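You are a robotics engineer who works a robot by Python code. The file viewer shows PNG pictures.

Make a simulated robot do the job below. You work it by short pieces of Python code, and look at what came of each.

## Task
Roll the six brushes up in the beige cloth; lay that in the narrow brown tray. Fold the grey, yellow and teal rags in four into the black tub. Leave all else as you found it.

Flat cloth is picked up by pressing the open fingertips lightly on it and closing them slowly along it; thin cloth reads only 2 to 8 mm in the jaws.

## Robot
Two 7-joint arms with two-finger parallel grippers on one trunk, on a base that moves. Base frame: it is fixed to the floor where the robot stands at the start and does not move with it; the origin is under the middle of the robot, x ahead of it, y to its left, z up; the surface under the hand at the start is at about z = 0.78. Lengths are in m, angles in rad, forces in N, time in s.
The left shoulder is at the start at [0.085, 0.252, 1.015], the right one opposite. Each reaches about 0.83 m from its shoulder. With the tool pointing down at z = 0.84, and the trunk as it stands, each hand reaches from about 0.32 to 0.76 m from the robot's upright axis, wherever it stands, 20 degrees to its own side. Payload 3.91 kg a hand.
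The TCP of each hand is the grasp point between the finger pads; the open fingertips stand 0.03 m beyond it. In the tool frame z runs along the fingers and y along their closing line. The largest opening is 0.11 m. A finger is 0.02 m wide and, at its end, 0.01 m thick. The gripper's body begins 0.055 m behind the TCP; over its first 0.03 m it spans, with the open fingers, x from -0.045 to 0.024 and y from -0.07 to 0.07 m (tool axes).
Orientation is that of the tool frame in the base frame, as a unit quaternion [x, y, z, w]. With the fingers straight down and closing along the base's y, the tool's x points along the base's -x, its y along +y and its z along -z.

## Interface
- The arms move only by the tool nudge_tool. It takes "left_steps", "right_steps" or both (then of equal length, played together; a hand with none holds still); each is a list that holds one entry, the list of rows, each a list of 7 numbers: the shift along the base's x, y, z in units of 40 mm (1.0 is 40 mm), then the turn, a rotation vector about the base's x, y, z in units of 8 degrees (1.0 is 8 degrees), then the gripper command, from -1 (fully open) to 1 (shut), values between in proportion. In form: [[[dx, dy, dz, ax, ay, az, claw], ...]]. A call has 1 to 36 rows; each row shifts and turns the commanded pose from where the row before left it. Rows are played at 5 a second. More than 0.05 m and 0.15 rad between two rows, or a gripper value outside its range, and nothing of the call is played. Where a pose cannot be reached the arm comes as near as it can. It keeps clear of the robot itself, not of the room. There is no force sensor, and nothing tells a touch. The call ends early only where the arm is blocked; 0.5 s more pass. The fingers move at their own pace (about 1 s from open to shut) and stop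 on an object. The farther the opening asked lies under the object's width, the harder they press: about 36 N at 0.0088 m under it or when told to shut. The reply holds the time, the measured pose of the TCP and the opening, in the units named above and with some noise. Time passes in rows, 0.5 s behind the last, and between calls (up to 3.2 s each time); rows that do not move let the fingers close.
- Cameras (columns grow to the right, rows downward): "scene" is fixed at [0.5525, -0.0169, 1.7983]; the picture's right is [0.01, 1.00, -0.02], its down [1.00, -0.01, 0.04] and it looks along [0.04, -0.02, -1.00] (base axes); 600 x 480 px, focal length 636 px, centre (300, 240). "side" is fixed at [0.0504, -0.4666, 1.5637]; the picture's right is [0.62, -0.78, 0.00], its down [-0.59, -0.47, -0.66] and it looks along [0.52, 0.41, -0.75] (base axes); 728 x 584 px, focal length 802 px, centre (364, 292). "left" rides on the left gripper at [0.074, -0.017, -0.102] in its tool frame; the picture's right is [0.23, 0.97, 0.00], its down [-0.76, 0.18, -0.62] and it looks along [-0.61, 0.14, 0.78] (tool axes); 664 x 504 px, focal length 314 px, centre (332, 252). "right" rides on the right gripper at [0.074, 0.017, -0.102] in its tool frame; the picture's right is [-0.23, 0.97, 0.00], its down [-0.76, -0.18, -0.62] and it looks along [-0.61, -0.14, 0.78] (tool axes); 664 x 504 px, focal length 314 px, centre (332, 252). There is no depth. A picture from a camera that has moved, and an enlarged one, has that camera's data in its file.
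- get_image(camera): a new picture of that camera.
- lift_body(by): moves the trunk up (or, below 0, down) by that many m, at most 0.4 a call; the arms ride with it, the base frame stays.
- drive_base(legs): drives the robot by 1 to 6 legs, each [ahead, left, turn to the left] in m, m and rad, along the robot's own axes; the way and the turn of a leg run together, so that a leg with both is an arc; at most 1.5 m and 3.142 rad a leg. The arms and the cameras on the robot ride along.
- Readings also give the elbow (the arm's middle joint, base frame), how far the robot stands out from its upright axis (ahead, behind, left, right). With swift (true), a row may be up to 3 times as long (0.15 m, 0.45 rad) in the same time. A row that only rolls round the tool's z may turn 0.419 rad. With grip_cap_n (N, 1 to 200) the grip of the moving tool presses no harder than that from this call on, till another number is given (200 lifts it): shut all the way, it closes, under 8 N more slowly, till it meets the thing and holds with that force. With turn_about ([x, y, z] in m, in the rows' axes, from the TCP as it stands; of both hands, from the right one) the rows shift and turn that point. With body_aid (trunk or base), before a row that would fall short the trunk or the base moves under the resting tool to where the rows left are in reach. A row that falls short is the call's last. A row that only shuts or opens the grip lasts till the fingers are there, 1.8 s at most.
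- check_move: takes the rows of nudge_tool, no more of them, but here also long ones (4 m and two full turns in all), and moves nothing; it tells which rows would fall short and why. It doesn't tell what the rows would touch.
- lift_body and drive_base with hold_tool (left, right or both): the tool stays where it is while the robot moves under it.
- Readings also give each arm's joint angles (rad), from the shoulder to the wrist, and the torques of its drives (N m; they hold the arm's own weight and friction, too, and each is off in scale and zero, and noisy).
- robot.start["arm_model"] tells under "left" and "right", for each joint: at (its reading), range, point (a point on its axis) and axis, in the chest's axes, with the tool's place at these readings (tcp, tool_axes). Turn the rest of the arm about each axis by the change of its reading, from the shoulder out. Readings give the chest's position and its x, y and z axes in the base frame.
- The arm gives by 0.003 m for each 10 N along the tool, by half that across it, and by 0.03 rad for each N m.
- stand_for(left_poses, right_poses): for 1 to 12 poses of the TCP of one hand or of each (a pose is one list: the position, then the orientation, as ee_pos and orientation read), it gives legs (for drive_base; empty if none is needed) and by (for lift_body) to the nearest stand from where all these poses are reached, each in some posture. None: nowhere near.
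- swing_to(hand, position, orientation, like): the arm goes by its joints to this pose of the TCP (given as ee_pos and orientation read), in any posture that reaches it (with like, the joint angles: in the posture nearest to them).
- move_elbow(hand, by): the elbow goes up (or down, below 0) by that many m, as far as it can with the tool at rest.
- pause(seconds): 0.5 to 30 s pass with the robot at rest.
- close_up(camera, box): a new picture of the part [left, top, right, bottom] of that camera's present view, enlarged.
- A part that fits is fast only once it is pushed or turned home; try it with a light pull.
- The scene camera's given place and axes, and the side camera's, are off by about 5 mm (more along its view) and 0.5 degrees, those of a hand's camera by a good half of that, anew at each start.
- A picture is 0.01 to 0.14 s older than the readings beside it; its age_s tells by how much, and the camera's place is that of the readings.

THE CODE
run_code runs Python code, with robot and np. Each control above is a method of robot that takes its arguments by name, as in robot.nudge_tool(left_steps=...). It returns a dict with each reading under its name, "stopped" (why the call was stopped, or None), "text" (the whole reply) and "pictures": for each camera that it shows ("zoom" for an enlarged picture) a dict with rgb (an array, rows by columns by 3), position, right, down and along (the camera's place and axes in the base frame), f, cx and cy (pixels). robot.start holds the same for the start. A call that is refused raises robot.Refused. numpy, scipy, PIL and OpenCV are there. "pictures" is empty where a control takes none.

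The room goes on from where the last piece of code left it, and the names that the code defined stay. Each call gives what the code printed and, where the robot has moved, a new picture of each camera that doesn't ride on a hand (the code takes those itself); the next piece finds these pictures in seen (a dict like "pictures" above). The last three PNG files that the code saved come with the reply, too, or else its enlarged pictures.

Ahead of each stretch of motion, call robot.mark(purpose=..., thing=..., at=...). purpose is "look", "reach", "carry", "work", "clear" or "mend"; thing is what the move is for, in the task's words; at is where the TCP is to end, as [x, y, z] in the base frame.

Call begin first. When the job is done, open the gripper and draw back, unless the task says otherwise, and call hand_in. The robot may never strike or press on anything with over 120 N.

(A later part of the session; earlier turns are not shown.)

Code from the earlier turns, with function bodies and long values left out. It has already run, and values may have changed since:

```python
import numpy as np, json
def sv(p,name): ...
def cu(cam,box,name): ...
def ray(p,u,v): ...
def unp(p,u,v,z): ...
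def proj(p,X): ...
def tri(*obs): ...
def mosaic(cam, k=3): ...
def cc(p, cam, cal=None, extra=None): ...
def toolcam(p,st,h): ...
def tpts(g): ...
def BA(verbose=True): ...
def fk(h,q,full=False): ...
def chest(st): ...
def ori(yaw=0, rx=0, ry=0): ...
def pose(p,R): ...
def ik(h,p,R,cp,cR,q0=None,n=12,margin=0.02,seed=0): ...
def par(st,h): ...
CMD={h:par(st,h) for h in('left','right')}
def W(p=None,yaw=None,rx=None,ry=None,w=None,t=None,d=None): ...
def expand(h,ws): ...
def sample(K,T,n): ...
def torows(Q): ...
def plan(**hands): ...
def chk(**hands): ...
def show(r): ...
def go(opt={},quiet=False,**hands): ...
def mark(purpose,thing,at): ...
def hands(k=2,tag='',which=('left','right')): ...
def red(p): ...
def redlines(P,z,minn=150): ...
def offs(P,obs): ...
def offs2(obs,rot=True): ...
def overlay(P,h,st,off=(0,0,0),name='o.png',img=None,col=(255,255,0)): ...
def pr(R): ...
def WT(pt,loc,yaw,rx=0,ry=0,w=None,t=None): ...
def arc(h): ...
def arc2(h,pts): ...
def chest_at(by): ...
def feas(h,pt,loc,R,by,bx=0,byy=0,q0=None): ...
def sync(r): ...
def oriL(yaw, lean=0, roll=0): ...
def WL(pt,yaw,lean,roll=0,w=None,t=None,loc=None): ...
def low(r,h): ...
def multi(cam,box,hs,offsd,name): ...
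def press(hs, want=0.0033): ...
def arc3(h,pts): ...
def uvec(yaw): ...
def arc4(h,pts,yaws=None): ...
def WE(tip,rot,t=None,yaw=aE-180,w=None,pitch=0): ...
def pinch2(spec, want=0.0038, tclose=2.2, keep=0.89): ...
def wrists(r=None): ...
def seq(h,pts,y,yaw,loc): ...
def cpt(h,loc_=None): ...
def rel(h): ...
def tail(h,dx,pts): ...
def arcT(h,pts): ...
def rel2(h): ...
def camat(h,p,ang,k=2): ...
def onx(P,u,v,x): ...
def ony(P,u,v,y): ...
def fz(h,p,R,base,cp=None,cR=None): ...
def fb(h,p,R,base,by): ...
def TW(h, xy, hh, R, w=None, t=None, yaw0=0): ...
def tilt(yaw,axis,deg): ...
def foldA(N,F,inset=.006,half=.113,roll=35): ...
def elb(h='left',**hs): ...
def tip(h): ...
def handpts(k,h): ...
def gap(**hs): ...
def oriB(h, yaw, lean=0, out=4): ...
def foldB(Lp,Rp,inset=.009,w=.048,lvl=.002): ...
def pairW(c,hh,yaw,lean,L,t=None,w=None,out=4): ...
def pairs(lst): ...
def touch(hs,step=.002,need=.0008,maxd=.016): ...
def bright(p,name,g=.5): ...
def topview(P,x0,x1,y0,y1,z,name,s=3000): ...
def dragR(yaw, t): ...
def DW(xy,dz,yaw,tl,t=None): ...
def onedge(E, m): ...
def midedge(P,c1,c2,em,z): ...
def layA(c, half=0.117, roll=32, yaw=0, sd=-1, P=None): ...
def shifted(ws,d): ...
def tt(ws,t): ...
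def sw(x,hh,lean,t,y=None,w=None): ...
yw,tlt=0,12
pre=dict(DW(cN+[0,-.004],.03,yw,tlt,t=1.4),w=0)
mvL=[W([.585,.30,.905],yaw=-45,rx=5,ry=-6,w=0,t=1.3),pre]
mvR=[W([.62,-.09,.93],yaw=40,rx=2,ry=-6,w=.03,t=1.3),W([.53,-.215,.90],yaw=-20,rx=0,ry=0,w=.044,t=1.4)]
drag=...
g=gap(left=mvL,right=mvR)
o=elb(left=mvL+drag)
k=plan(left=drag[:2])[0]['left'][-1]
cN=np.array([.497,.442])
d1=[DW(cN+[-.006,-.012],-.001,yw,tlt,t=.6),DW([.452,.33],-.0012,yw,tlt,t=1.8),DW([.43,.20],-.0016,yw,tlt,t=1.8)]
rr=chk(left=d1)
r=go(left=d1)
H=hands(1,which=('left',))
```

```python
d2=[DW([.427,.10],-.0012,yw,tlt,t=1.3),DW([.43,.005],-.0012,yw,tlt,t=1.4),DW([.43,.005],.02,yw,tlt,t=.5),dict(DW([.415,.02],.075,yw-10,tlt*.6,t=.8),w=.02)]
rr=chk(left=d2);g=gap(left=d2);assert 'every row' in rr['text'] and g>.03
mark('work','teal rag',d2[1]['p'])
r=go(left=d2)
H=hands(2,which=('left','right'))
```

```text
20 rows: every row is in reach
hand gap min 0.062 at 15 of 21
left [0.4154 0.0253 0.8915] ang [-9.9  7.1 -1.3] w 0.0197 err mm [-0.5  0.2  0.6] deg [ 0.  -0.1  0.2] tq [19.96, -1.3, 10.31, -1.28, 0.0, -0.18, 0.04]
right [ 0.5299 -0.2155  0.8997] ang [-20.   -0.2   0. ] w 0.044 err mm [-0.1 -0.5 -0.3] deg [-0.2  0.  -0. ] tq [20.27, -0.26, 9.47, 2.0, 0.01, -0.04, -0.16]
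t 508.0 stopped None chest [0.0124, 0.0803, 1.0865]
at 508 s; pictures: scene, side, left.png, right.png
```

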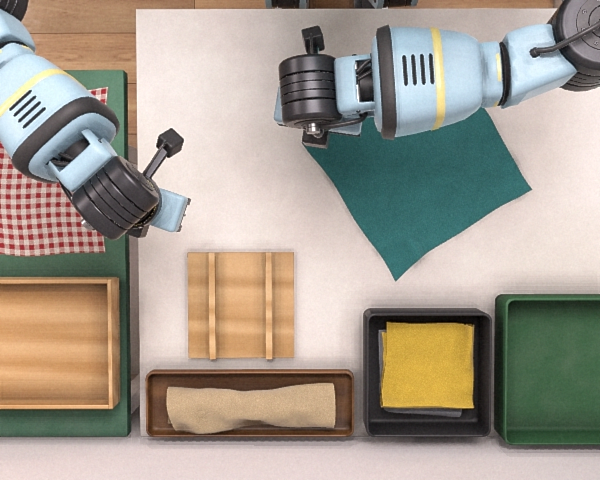

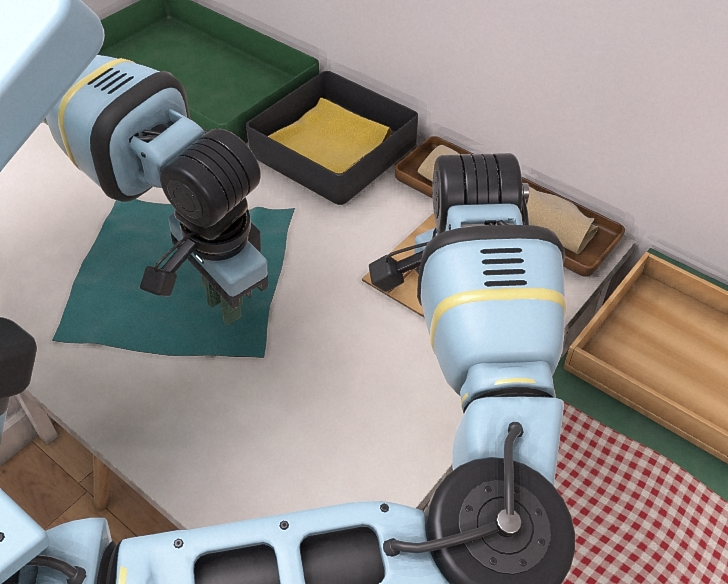

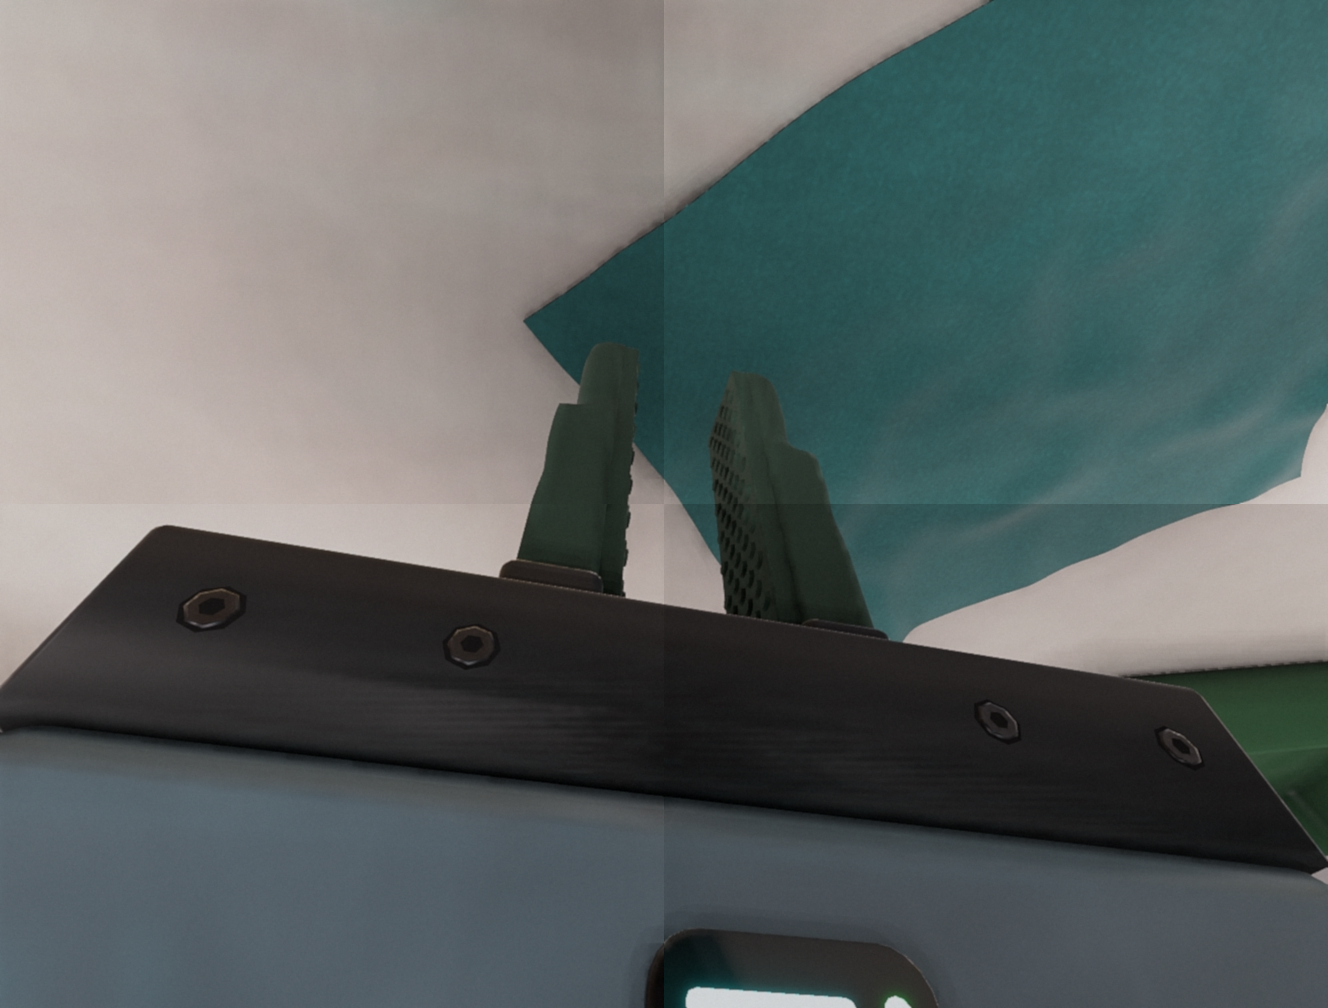

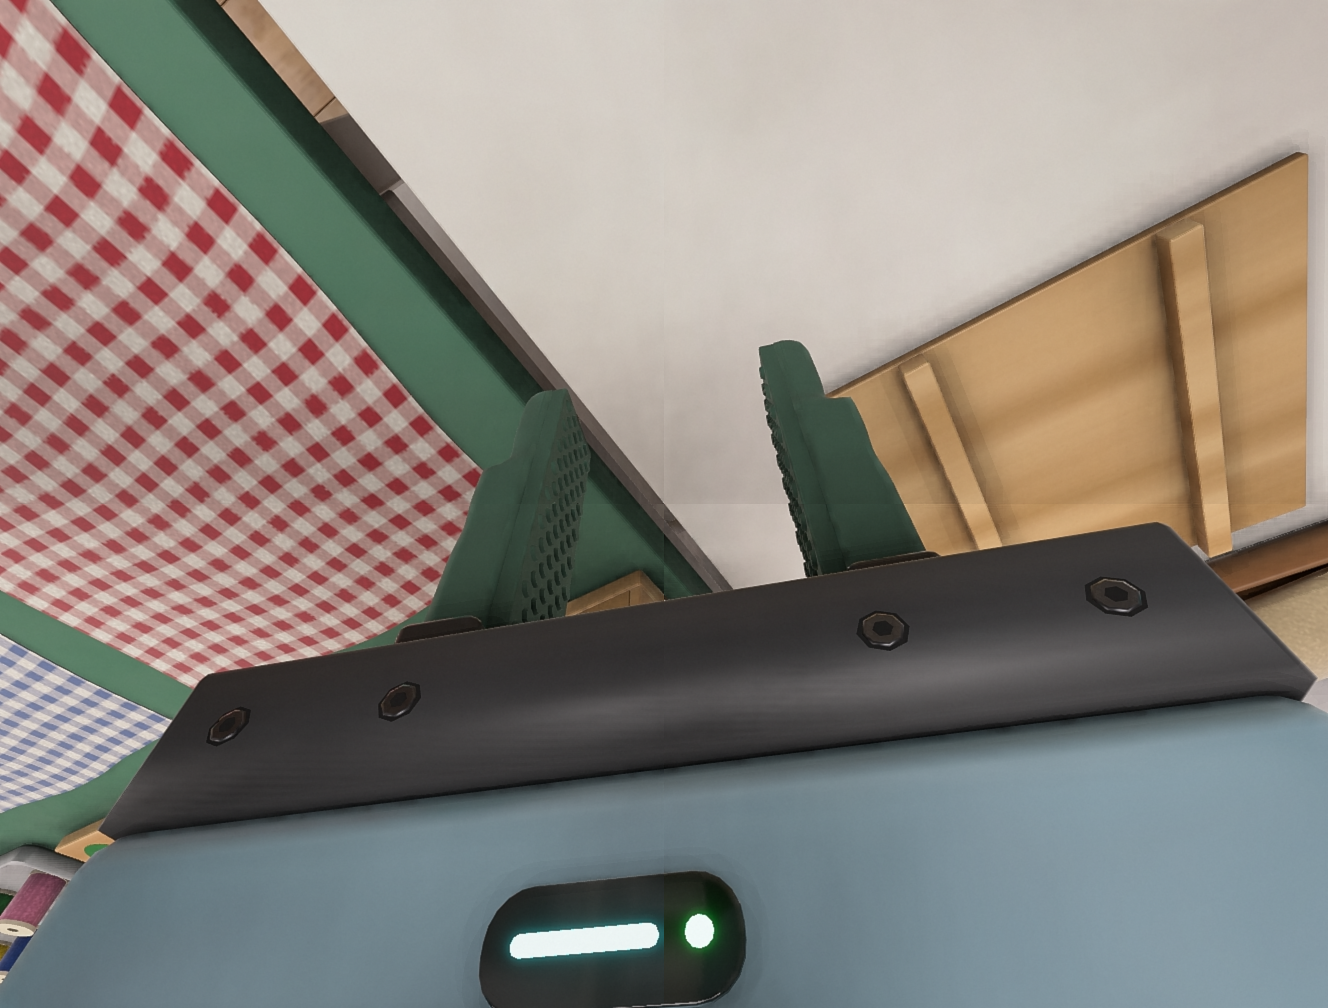

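```python
Sd=cu('side',[30,170,320,390],'a.png');Sc=cu('scene',[280,40,560,300],'b.png')
for nm,P,pts in(('side',seen['side'],[(264,357),(53,341),(115,202),(294,209)]),('scene',seen['scene'],[(396,281),(532,189)])):
    for uv in pts:print(nm,unp(P,*uv,.781).round(4),unp(cc(P,nm),*uv,.781).round(4))
print(unp(H['left'],523,320,.786),unp(H['left'],1301,475,.786))
```

```text
side [ 0.4333 -0.0066  0.781 ] [ 0.4327 -0.0092  0.781 ]
side [0.289  0.2142 0.781 ] [0.2887 0.2139 0.781 ]
side [0.5031 0.3535 0.781 ] [0.5041 0.3517 0.781 ]
side [0.653  0.1412 0.781 ] [0.6536 0.1375 0.781 ]
scene [0.6556 0.1191 0.781 ] [0.6562 0.1399 0.781 ]
scene [0.5108 0.3349 0.781 ] [0.5119 0.358  0.781 ]
[ 0.4272 -0.0093  0.786 ] [0.5048 0.3581 0.786 ]
at 508 s; pictures: a.png, b.png
```

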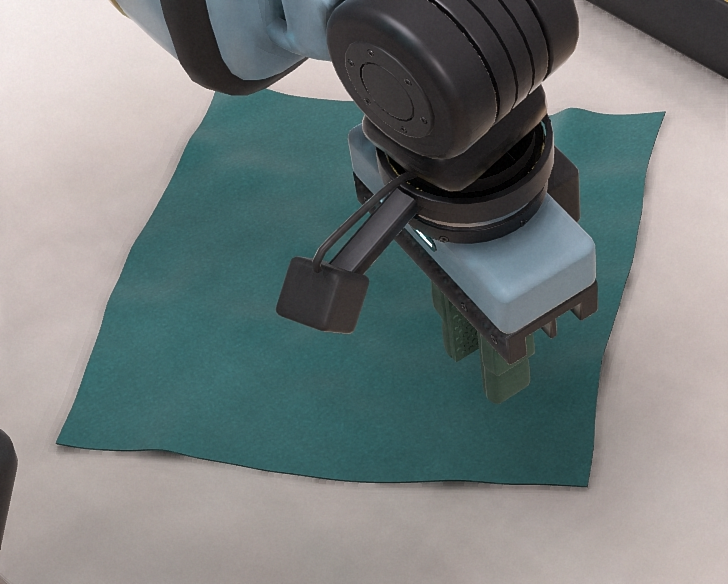

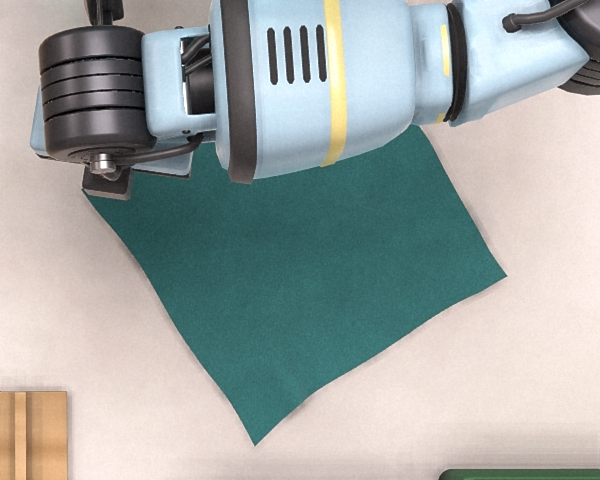

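```python
Sdc=cc(Sd,'side')
N=(np.array([.287,.215])+[.506,.357])/2;F=(np.array([.430,-.009])+[.653,.139])/2
print([unp(Sdc,*uv,.781).round(4) for uv in((131,250),(113,290),(622,285),(633,250))],N,F)
FA,eA,uA,yA=foldA(np.r_[N,0],np.r_[F,0],inset=.008);print(yA)
mv={h:tt(FA[h]['pre'],2.2) for h in FA}
rr=chk(**mv);g=gap(**mv);o=elb(**mv)
assert 'every row' in rr['text'] and g>.03 and o[:,1].max()<.61
mark('reach','teal rag',FA['left']['down'][-1]['p'])
r=go(**mv)
H=hands(3)
def ov(H,D):
    for h in H:
        k=plan(**{h:D[h]['down']})[0][h][-1]
        overlay(H[h],h,{h+'_orientation':ori(*k[3:6]).as_quat(),h+'_ee_pos':k[:3]+[0,0,.003],h+'_grip_width':k[6]},name=h+'.png',col=(255,255,0))
ov(H,FA)
```

```text
[array([0.3962, 0.2915, 0.781 ]), array([0.3717, 0.2758, 0.781 ]), array([0.5408, 0.0664, 0.781 ]), array([0.5633, 0.0789, 0.781 ])] [0.3965 0.286 ] [0.5415 0.065 ]
-56.730775332287394
11 rows: every row is in reach
hand gap min 0.08 at 5 of 12
left elbow y max 0.559 end [0.275 0.559 1.078] z min 1.078 wrist y max 0.279
left [0.4004 0.2791 0.8508] ang [-56.7   0.1  -0.1] w 0.0443 err mm [-0.5 -0.2  0.8] deg [ 0.1 -0.1  0. ] tq [16.33, -2.66, 9.74, -0.2, -0.05, -0.03, -0.04]
right [0.5364 0.0709 0.8421] ang [-56.5  -0.1  -0.1] w 0.044 err mm [-0.7 -0.8 -0.4] deg [-0.1 -0.1  0.3] tq [22.28, -1.83, 8.35, 2.83, -0.09, 0.06, -0.23]
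t 510.9 stopped None chest [0.0126, 0.0804, 1.0859]
at 511 s; pictures: scene, side, left.png, right.png
```

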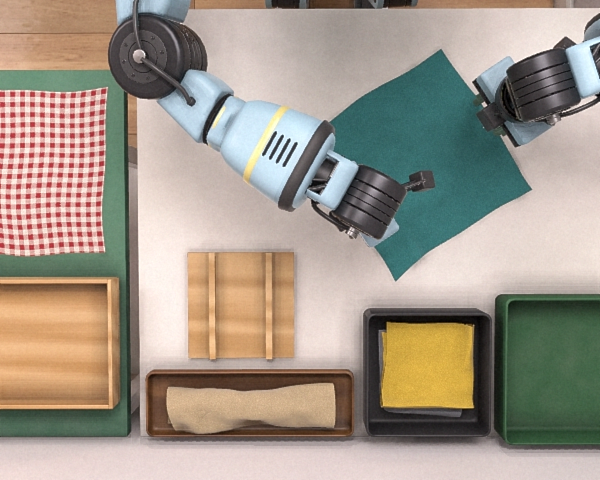

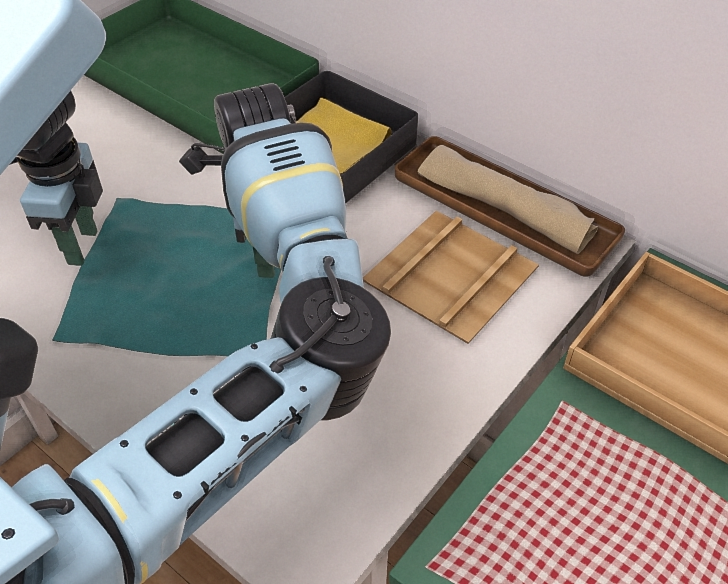

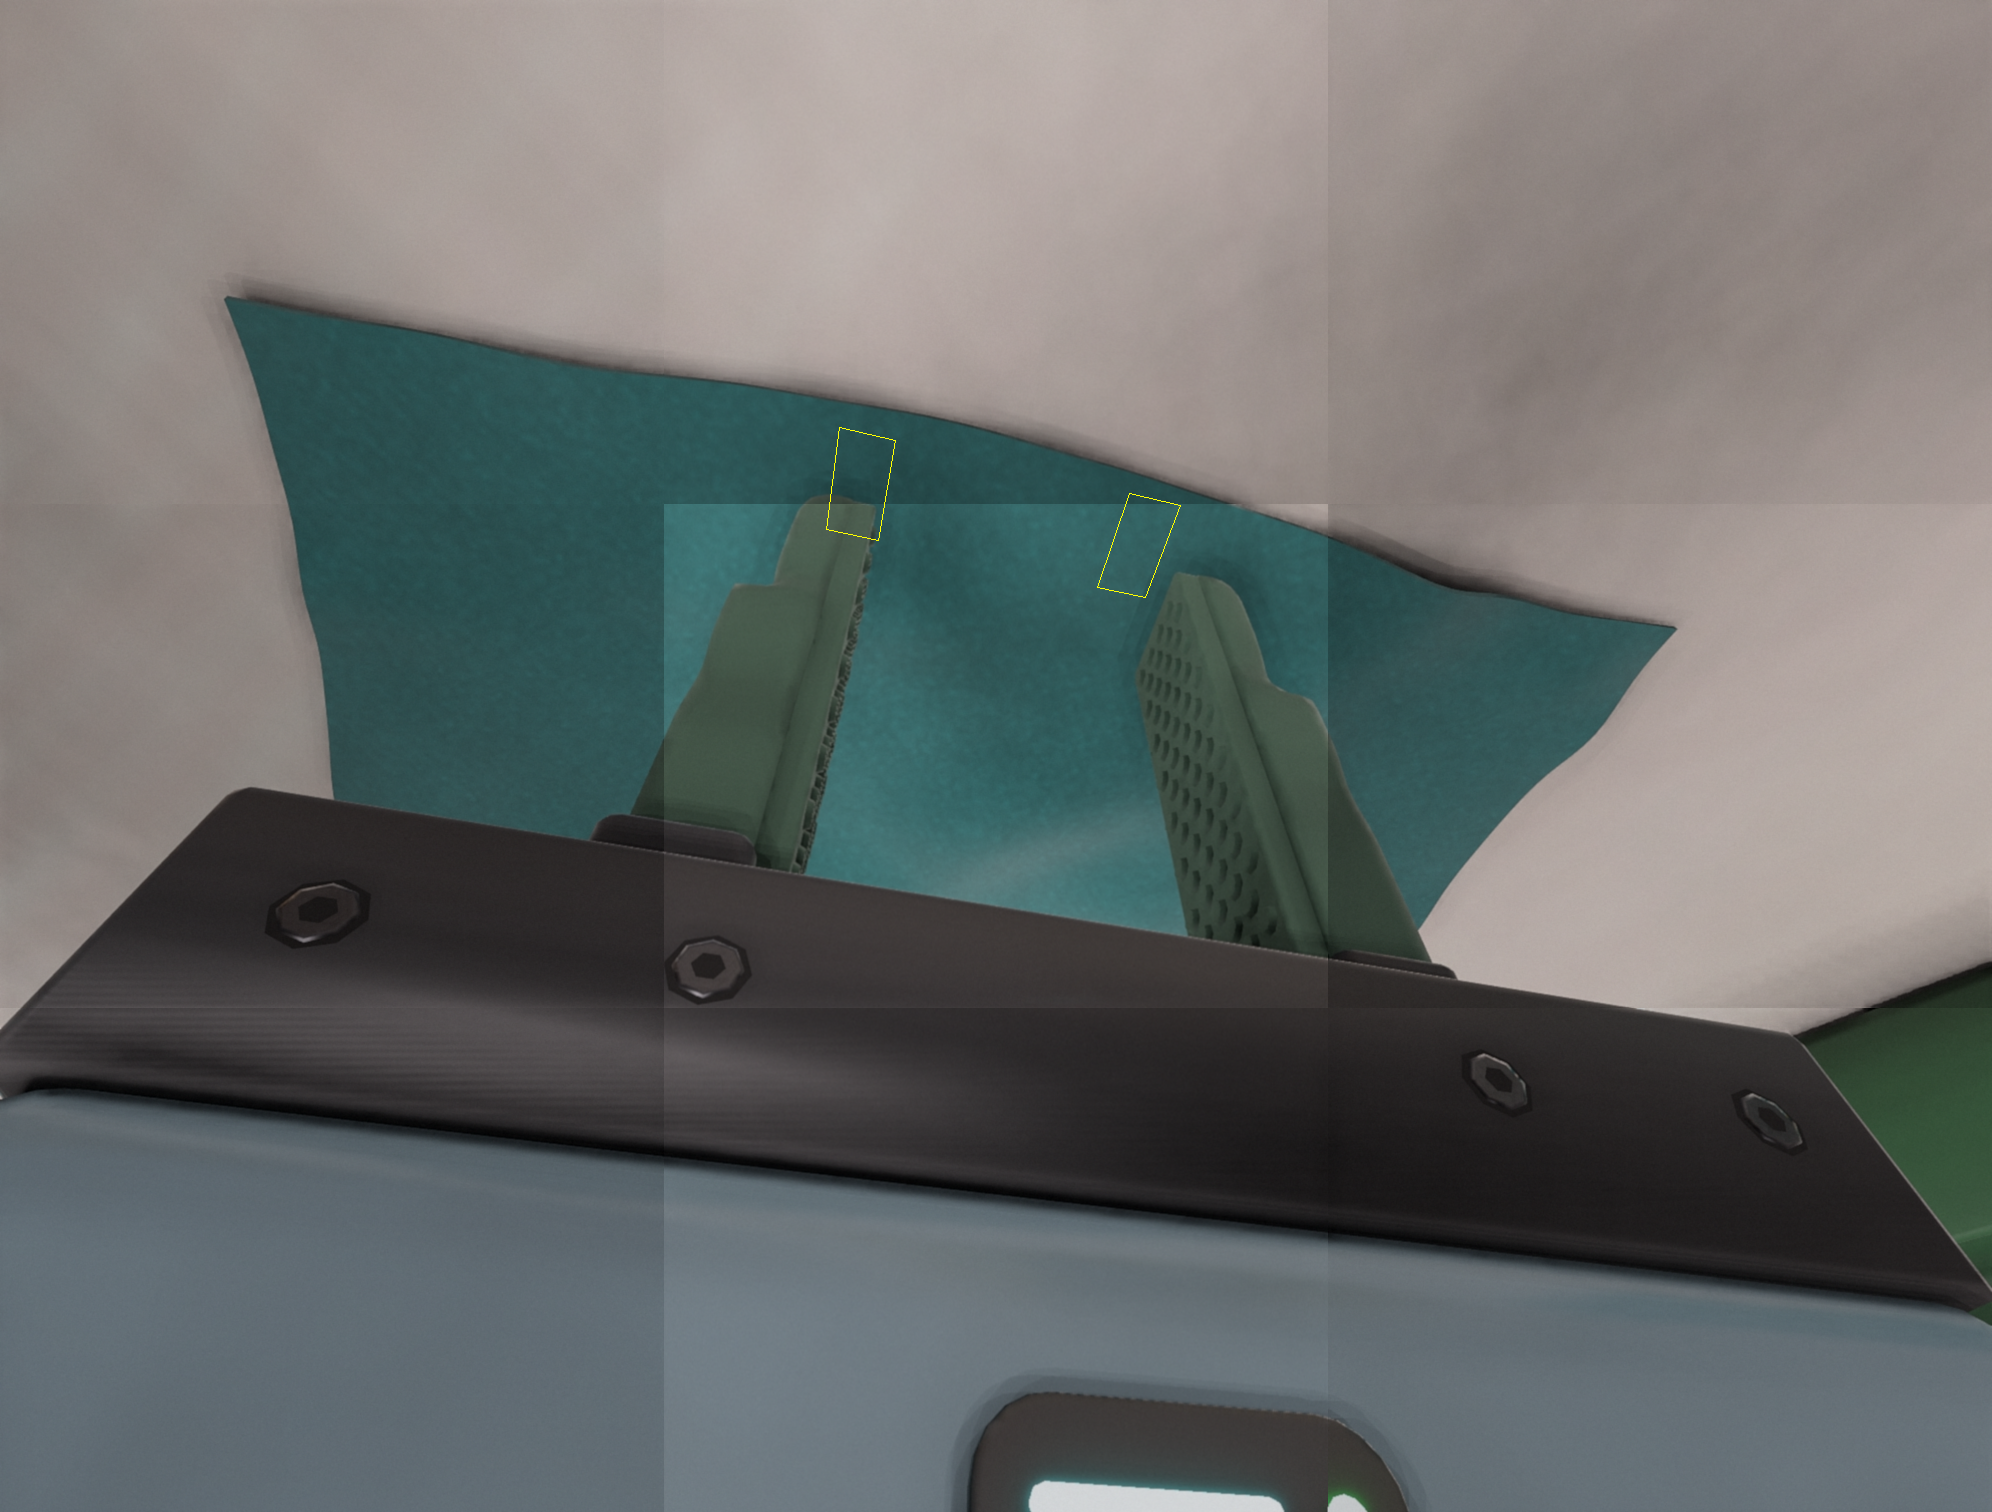

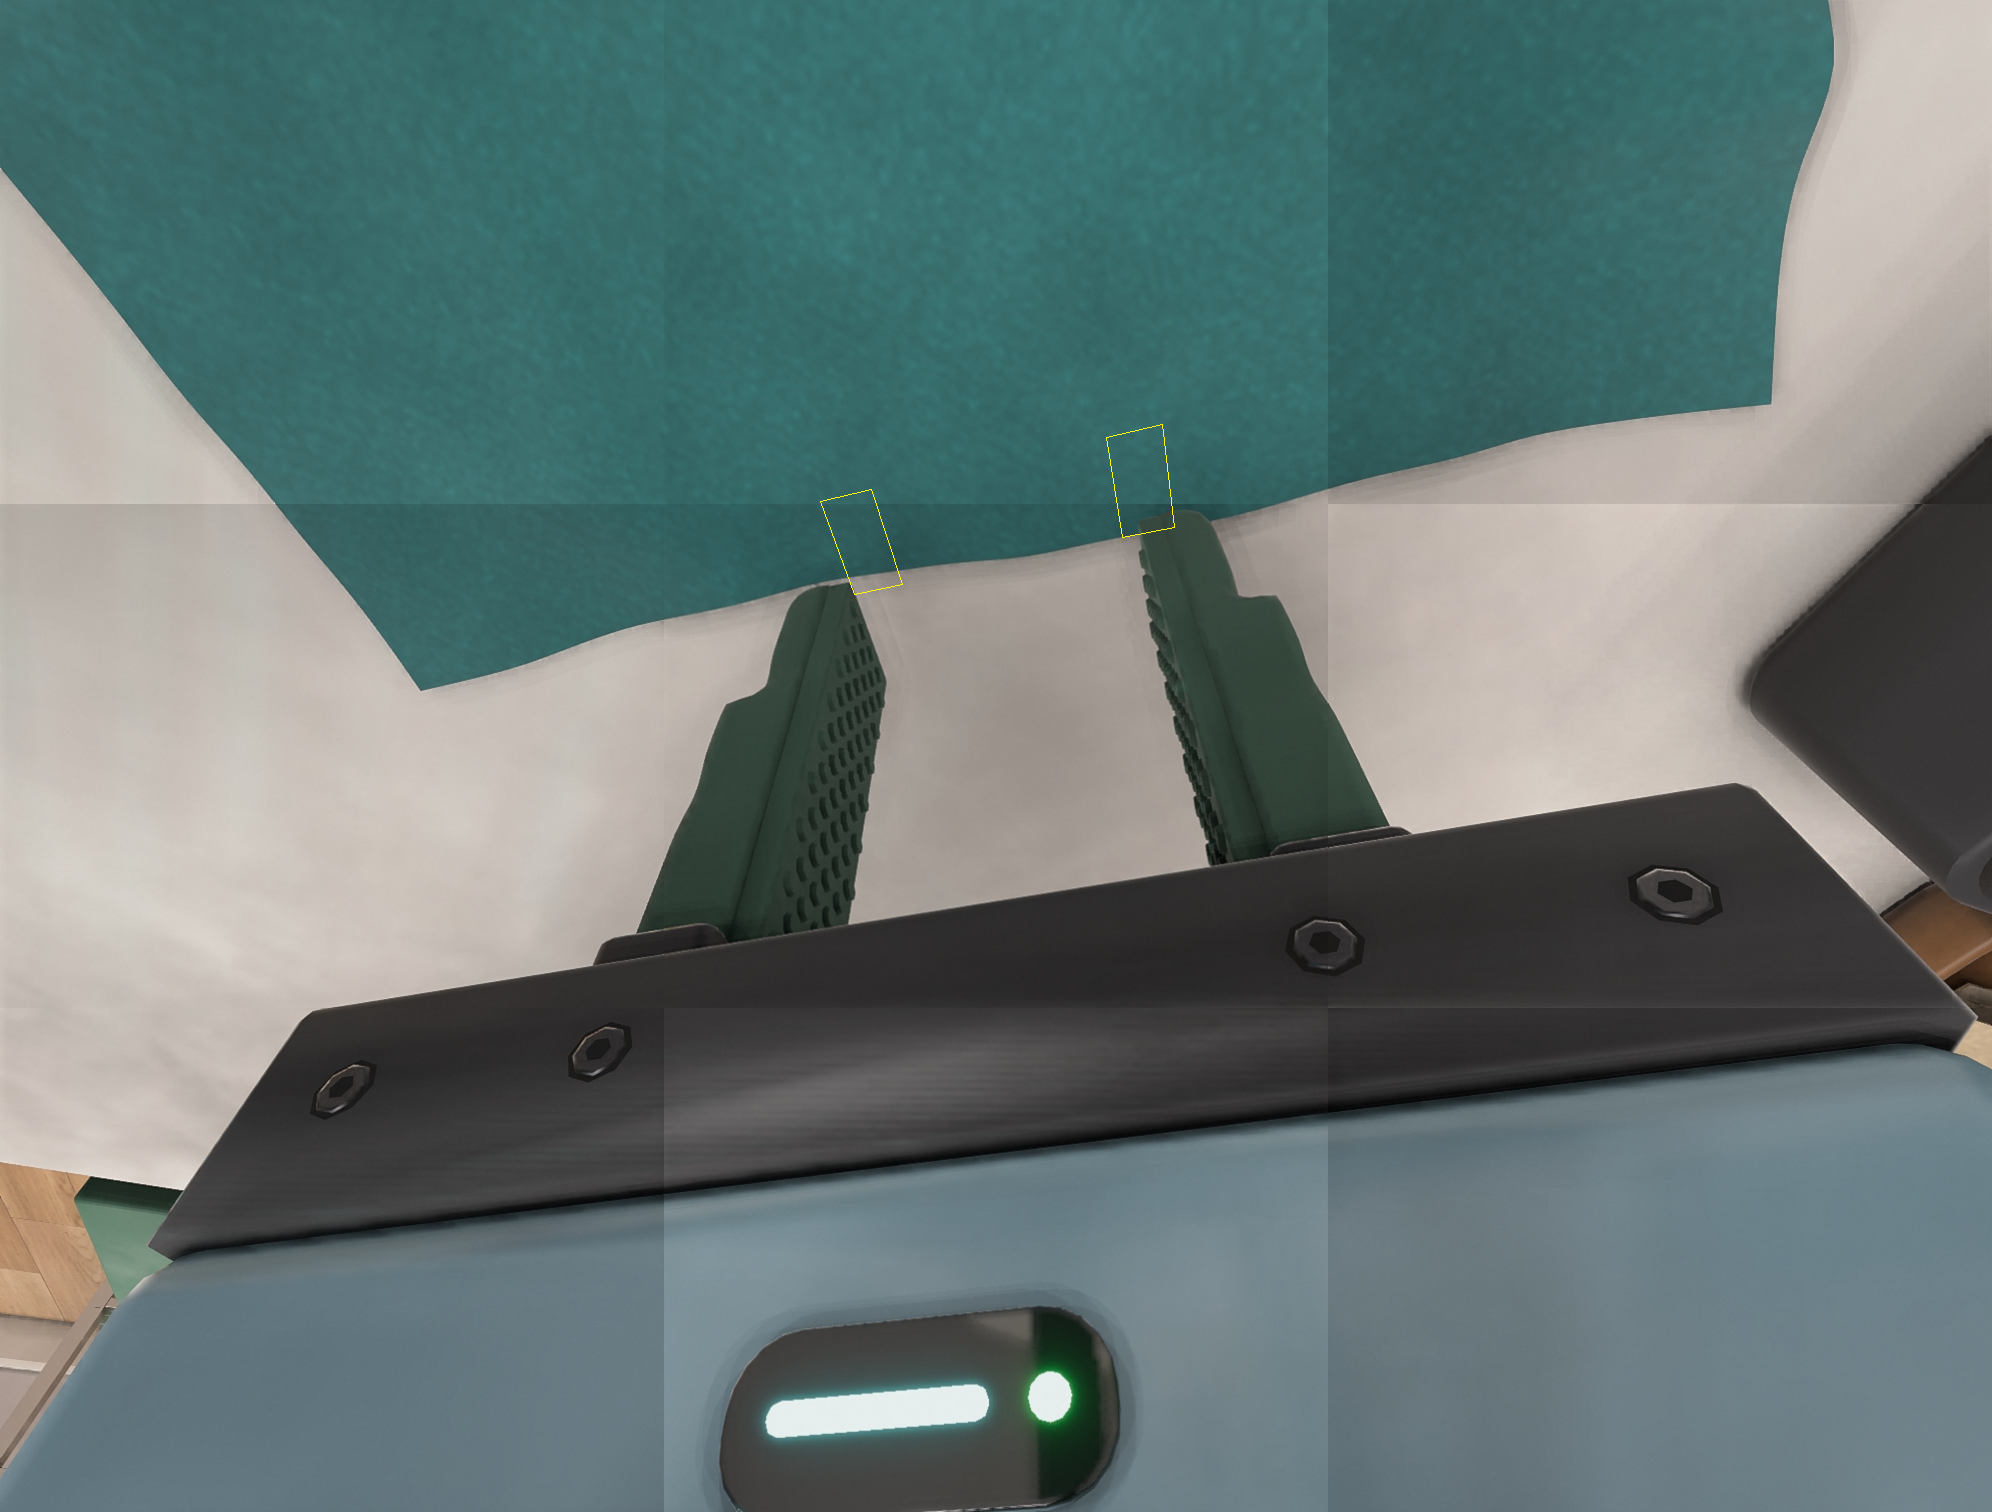

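```python
N2=midedge(H['left'],(226,297),(1676,629),(1010,435),.786);F2=midedge(H['right'],(421,690),(1771,404),(1020,557),.7785)
FA,eA,uA,yA=foldA(N2,F2,inset=.008);print(yA)
mv={h:FA[h]['down'] for h in FA}
rr=chk(**mv);assert 'every row' in rr['text']
r=go(**mv)
H=hands(1)
```

```text
[0.2856 0.2141 0.786 ] [0.5134 0.3627 0.786 ] 0.272 [0.3955 0.2947 0.786 ]
[ 0.4347 -0.0086  0.7785] [0.6562 0.1378 0.7785] 0.2655 [0.5447 0.0656 0.7785]
-56.902016222140915
6 rows: every row is in reach
left [0.3988 0.2872 0.8161] ang [-56.7  -0.   -0.3] w 0.044 err mm [-1.  -0.8  3.6] deg [-0.  -0.3  0.2] tq [13.65, -1.5, 8.2, -0.04, -0.01, 0.25, -0.03]
right [0.5396 0.072  0.8072] ang [-57.   -0.1  -0.2] w 0.044 err mm [-0.8 -0.4  2.2] deg [-0.1 -0.2 -0.1] tq [19.83, -2.12, 7.02, 2.08, -0.11, 0.15, -0.31]
t 512.2 stopped None chest [0.0117, 0.0805, 1.0873]
at 512 s; pictures: scene, side, left.png, right.png
```

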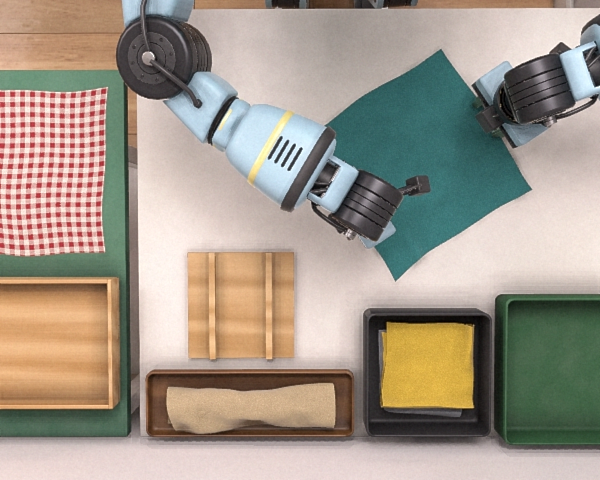

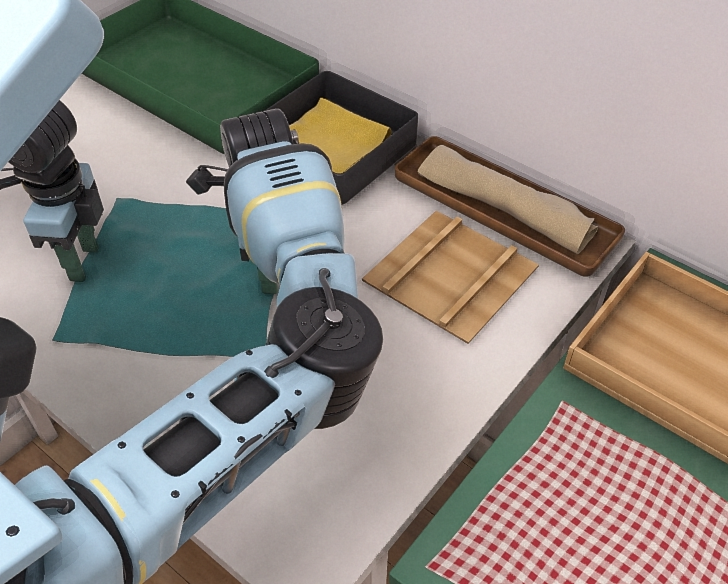

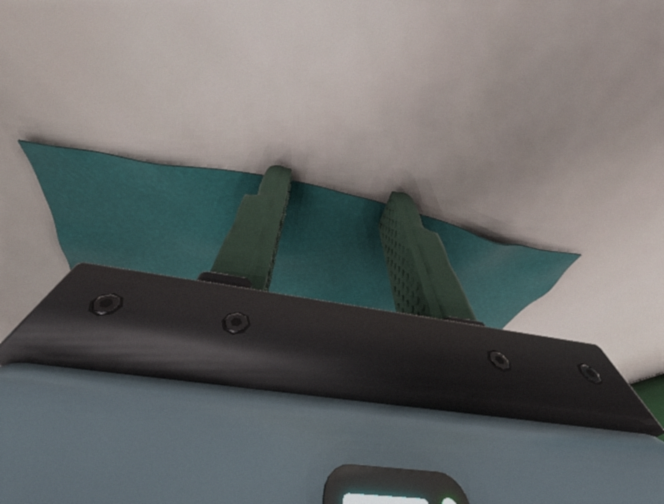

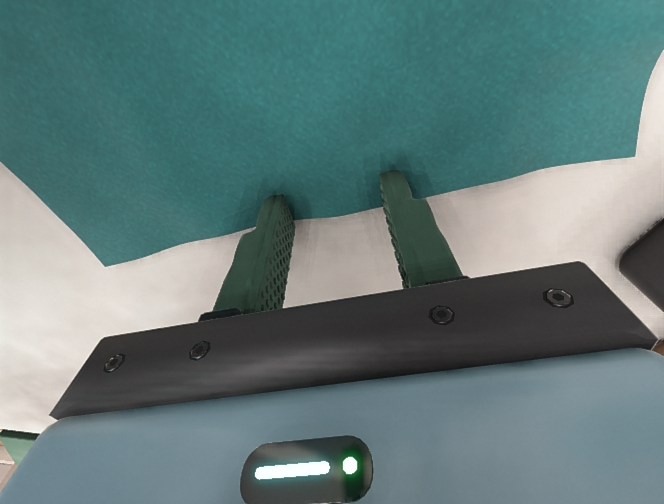

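```python
mark('work','teal rag',CMD['left'][:3])
r=pinch2({'left':(yA,0),'right':(yA,0)},want=.0037)
H=hands(1)
```

```text
13 rows: every row is in reach
left [0.3996 0.2877 0.8159] ang [-57.1  -0.4  -0.2] w 0.0024 err mm [-0.2 -0.3  3.5] deg [-0.4 -0.2 -0.2] tq [13.54, -1.49, 7.37, 0.06, -0.01, -0.02, -0.01]
right [0.5398 0.0721 0.807 ] ang [-57.1   0.2   0. ] w 0.0024 err mm [-0.6 -0.3  3.5] deg [ 0.2  0.  -0.2] tq [19.44, -1.59, 5.93, 2.6, -0.05, 0.01, -0.2]
t 521.7 stopped None chest [0.0116, 0.0804, 1.0872]
at 522 s; pictures: scene, side, left.png, right.png
```

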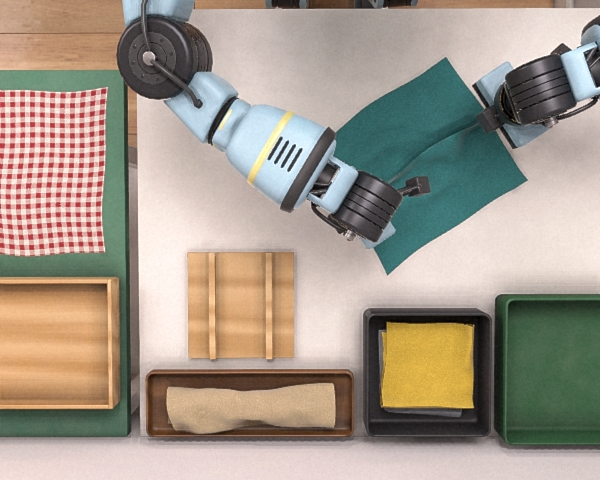

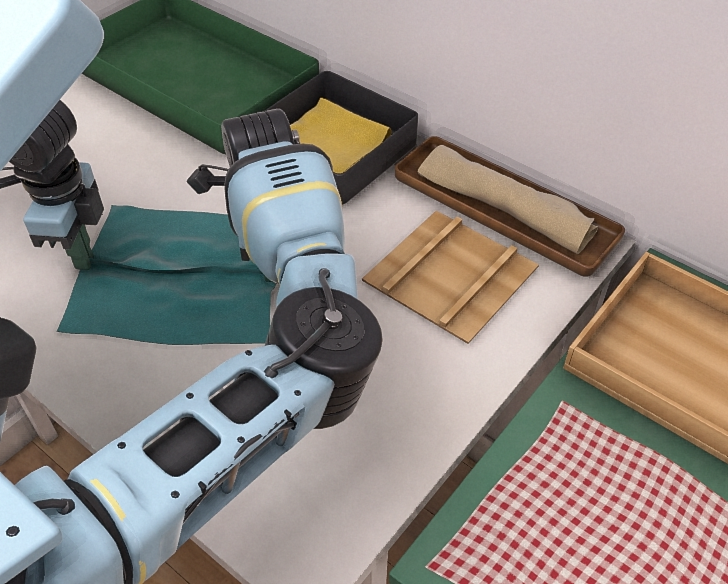

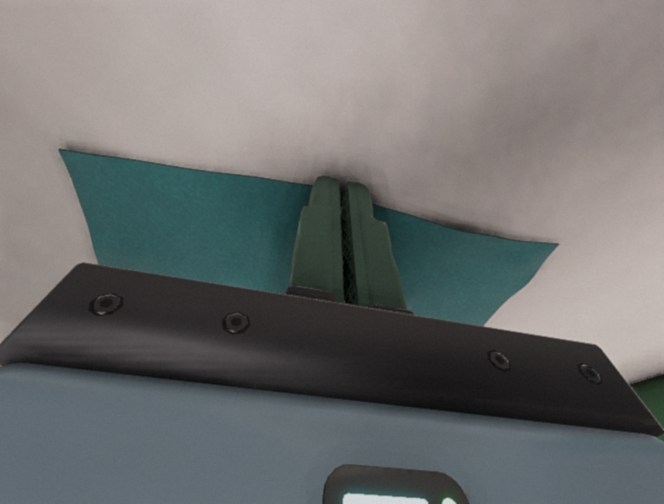

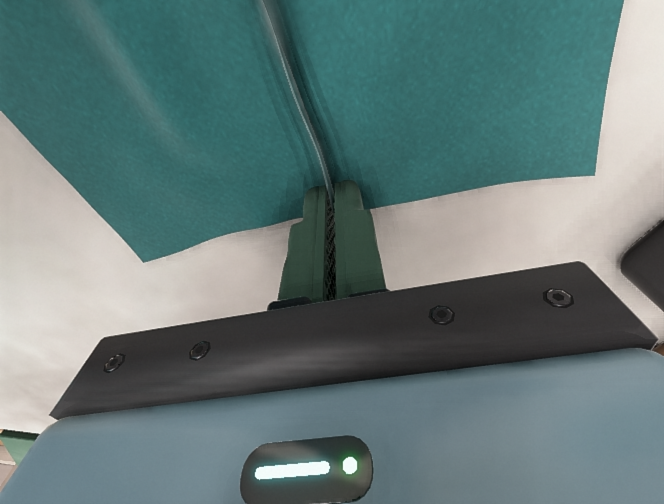

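```python
for c_,yw_,ro_ in(((.465,.175),-20,32),((.475,.175),-25,32),((.445,.165),-10,32)):
    LA=layA(c_,half=.113,roll=ro_,yaw=yw_,sd=-1)
    mv={h:LA[h]['lift']+LA[h]['lay']+LA[h]['rel'] for h in LA}
    print(c_,yw_);chk(**mv);gap(**mv);elb(**mv)
```

```text
(0.465, 0.175) -20
35 rows: every row is in reach
hand gap min 0.101 at 12 of 36
left elbow y max 0.565 end [0.356 0.27  1.107] z min 1.058 wrist y max 0.288
(0.475, 0.175) -25
35 rows: every row is in reach
hand gap min 0.102 at 12 of 36
left elbow y max 0.565 end [0.359 0.286 1.106] z min 1.058 wrist y max 0.288
(0.445, 0.165) -10
35 rows: every row is in reach
hand gap min 0.099 at 12 of 36
left elbow y max 0.565 end [0.347 0.235 1.108] z min 1.058 wrist y max 0.288
at 522 s; pictures: scene, side
```

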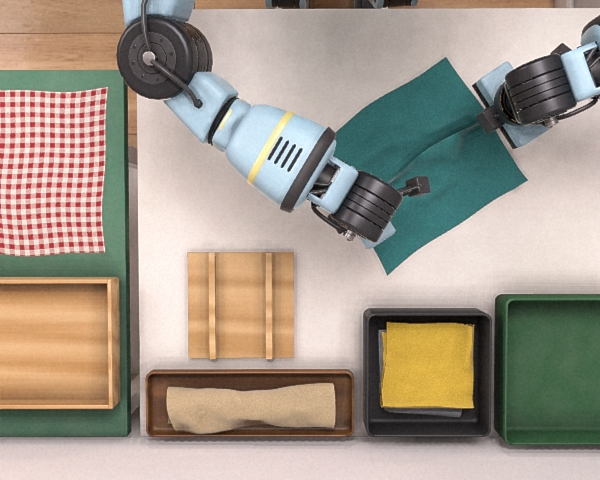

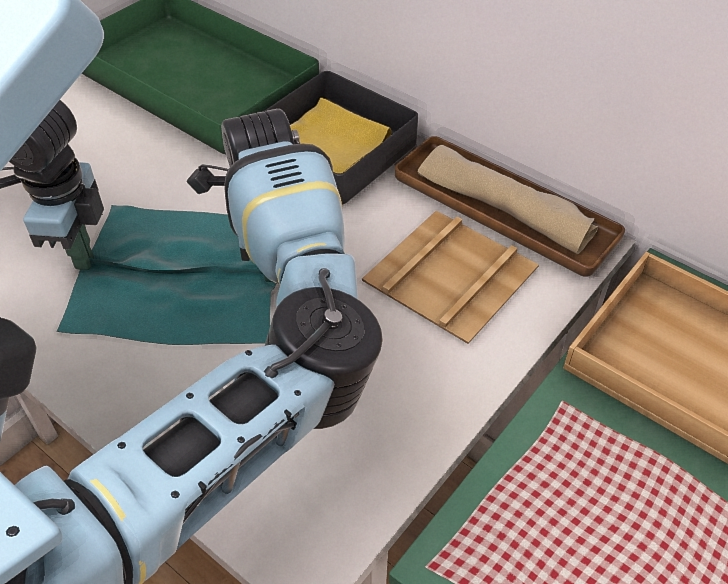

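```python
LA=layA((.47,.175),half=.113,roll=32,yaw=-22,sd=-1)
mv={h:LA[h]['lift'] for h in LA}
mark('work','teal rag',LA['left']['lay'][-1]['p'])
r=go(**mv)
H=hands(1)
```

```text
left [0.3505 0.223  0.9443] ang [-22.   -0.   -0.2] w 0.0022 err mm [-1.1  0.2  0.3] deg [-0.  -0.2 -0. ] tq [15.9, -2.83, 9.39, -1.78, -0.03, 0.05, 0.04]
right [0.5878 0.125  0.9361] ang [-23.2   0.    0.1] w 0.0024 err mm [-0.6 -2.2 -0.4] deg [ 0.   0.1 -1.2] tq [23.33, -0.75, 4.64, 2.64, -0.09, 0.1, -0.22]
t 525.2 stopped None chest [0.0126, 0.0805, 1.0856]
at 527 s; pictures: scene, side, left.png, right.png
```

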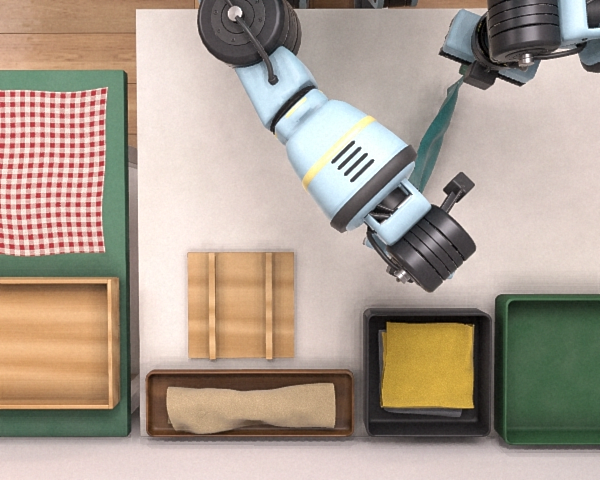

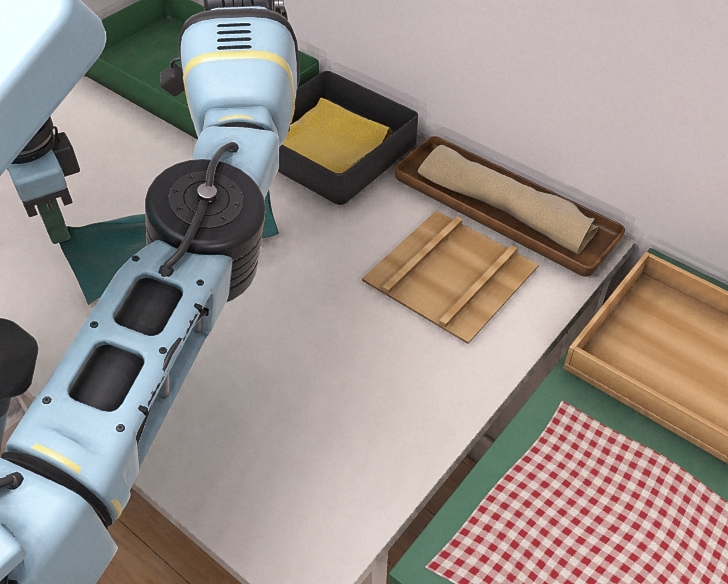

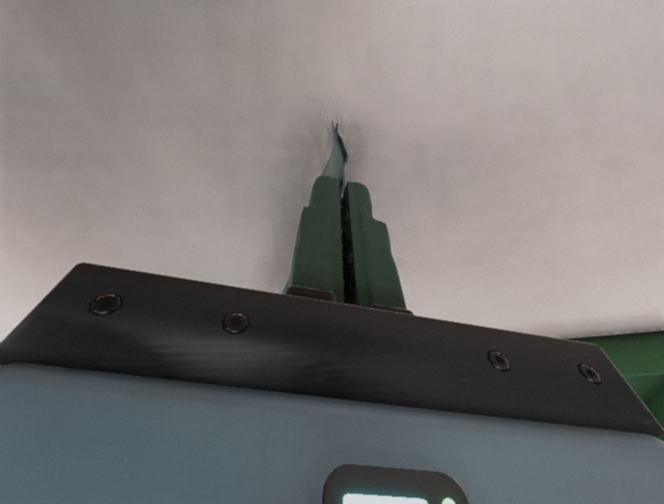

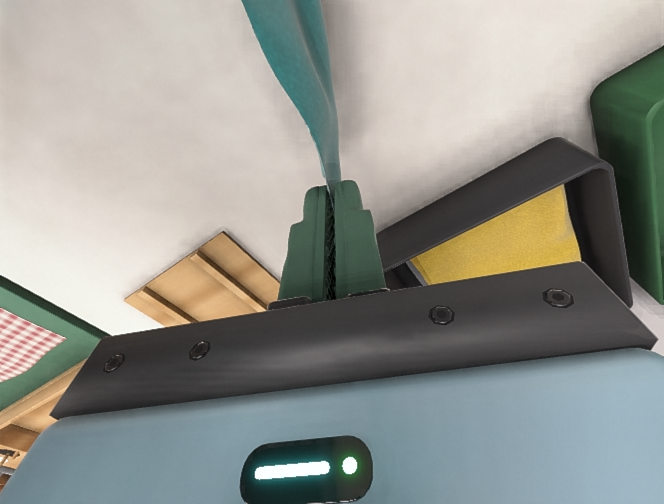

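```python
mv={h:LA[h]['lay'] for h in LA}
r=go(**mv)
H=hands(1)
```

```text
left [0.2995 0.0959 0.8286] ang [-25.7  29.3 -13.5] w 0.0022 err mm [-0.8 -0.   0.2] deg [-0.1 -0.2 -0.3] tq [15.47, -0.29, 8.76, -0.86, -0.06, -0.46, 0.03]
right [ 0.5361 -0.0017  0.8195] ang [-26.7  29.4 -13.3] w 0.0024 err mm [-1.  -1.9 -1.4] deg [ 0.2  0.5 -1. ] tq [20.53, -1.03, 9.6, 3.43, 0.12, 0.54, -0.2]
t 533.4 stopped None chest [0.0123, 0.0804, 1.0876]
at 533 s; pictures: scene, side, left.png, right.png
```

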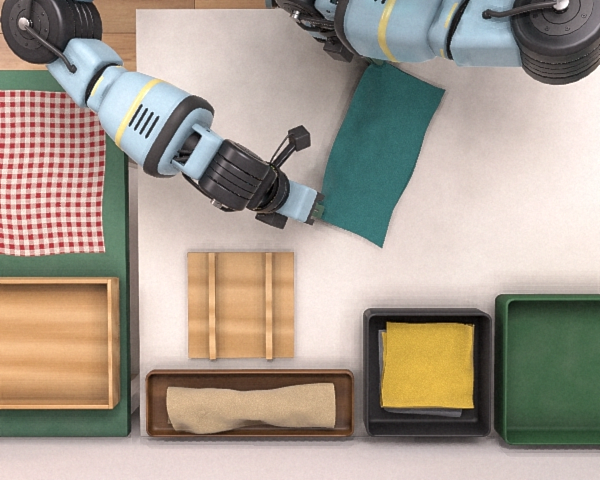

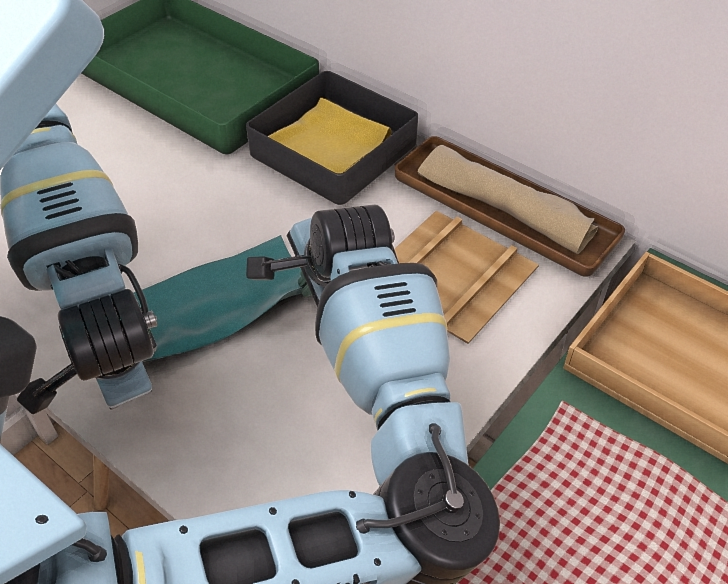

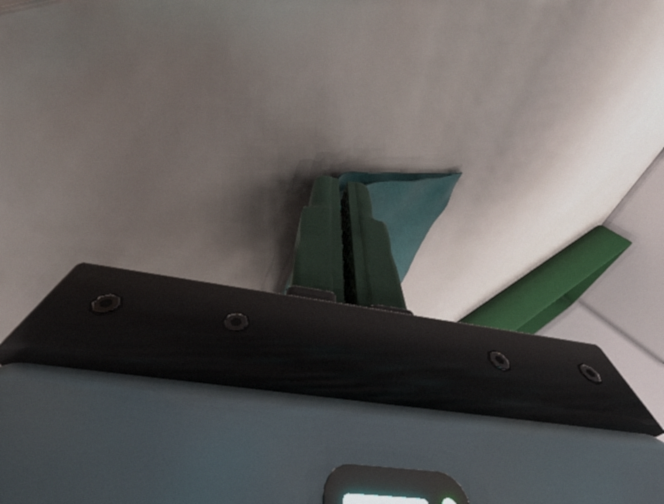

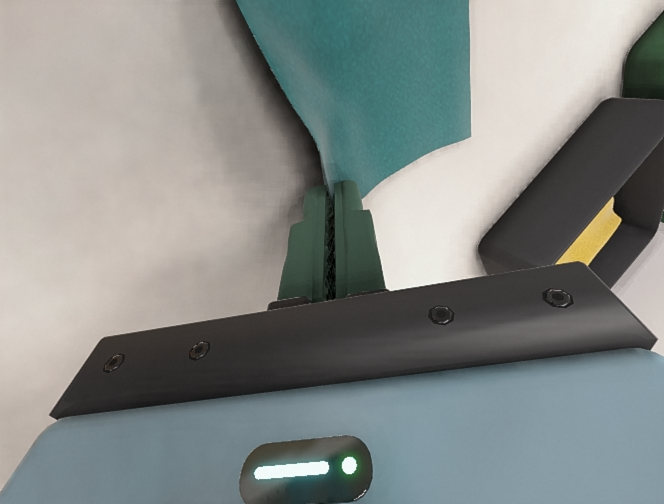

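```python
mv={h:LA[h]['rel'] for h in LA}
mark('clear','teal rag',mv['left'][-1]['p'])
r=go(**mv)
H=hands(2);Sc=cu('scene',[280,30,480,270],'c.png')
```

```text
left [0.2893 0.0708 0.8576] ang [-24.4  23.8 -10.2] w 0.0362 err mm [-0.9 -0.   0.5] deg [ 0.2  0.  -0.2] tq [15.78, -0.75, 9.3, -1.16, -0.05, -0.36, 0.0]
right [ 0.5267 -0.026   0.8489] ang [-25.4  23.8 -10.4] w 0.0354 err mm [-0.3 -1.1 -0.7] deg [ 0.4  0.3 -1.1] tq [20.1, -0.72, 9.19, 2.64, -0.01, 0.41, -0.25]
t 535.9 stopped None chest [0.0122, 0.0804, 1.0875]
at 536 s; pictures: scene, side, left.png, right.png, c.png
```

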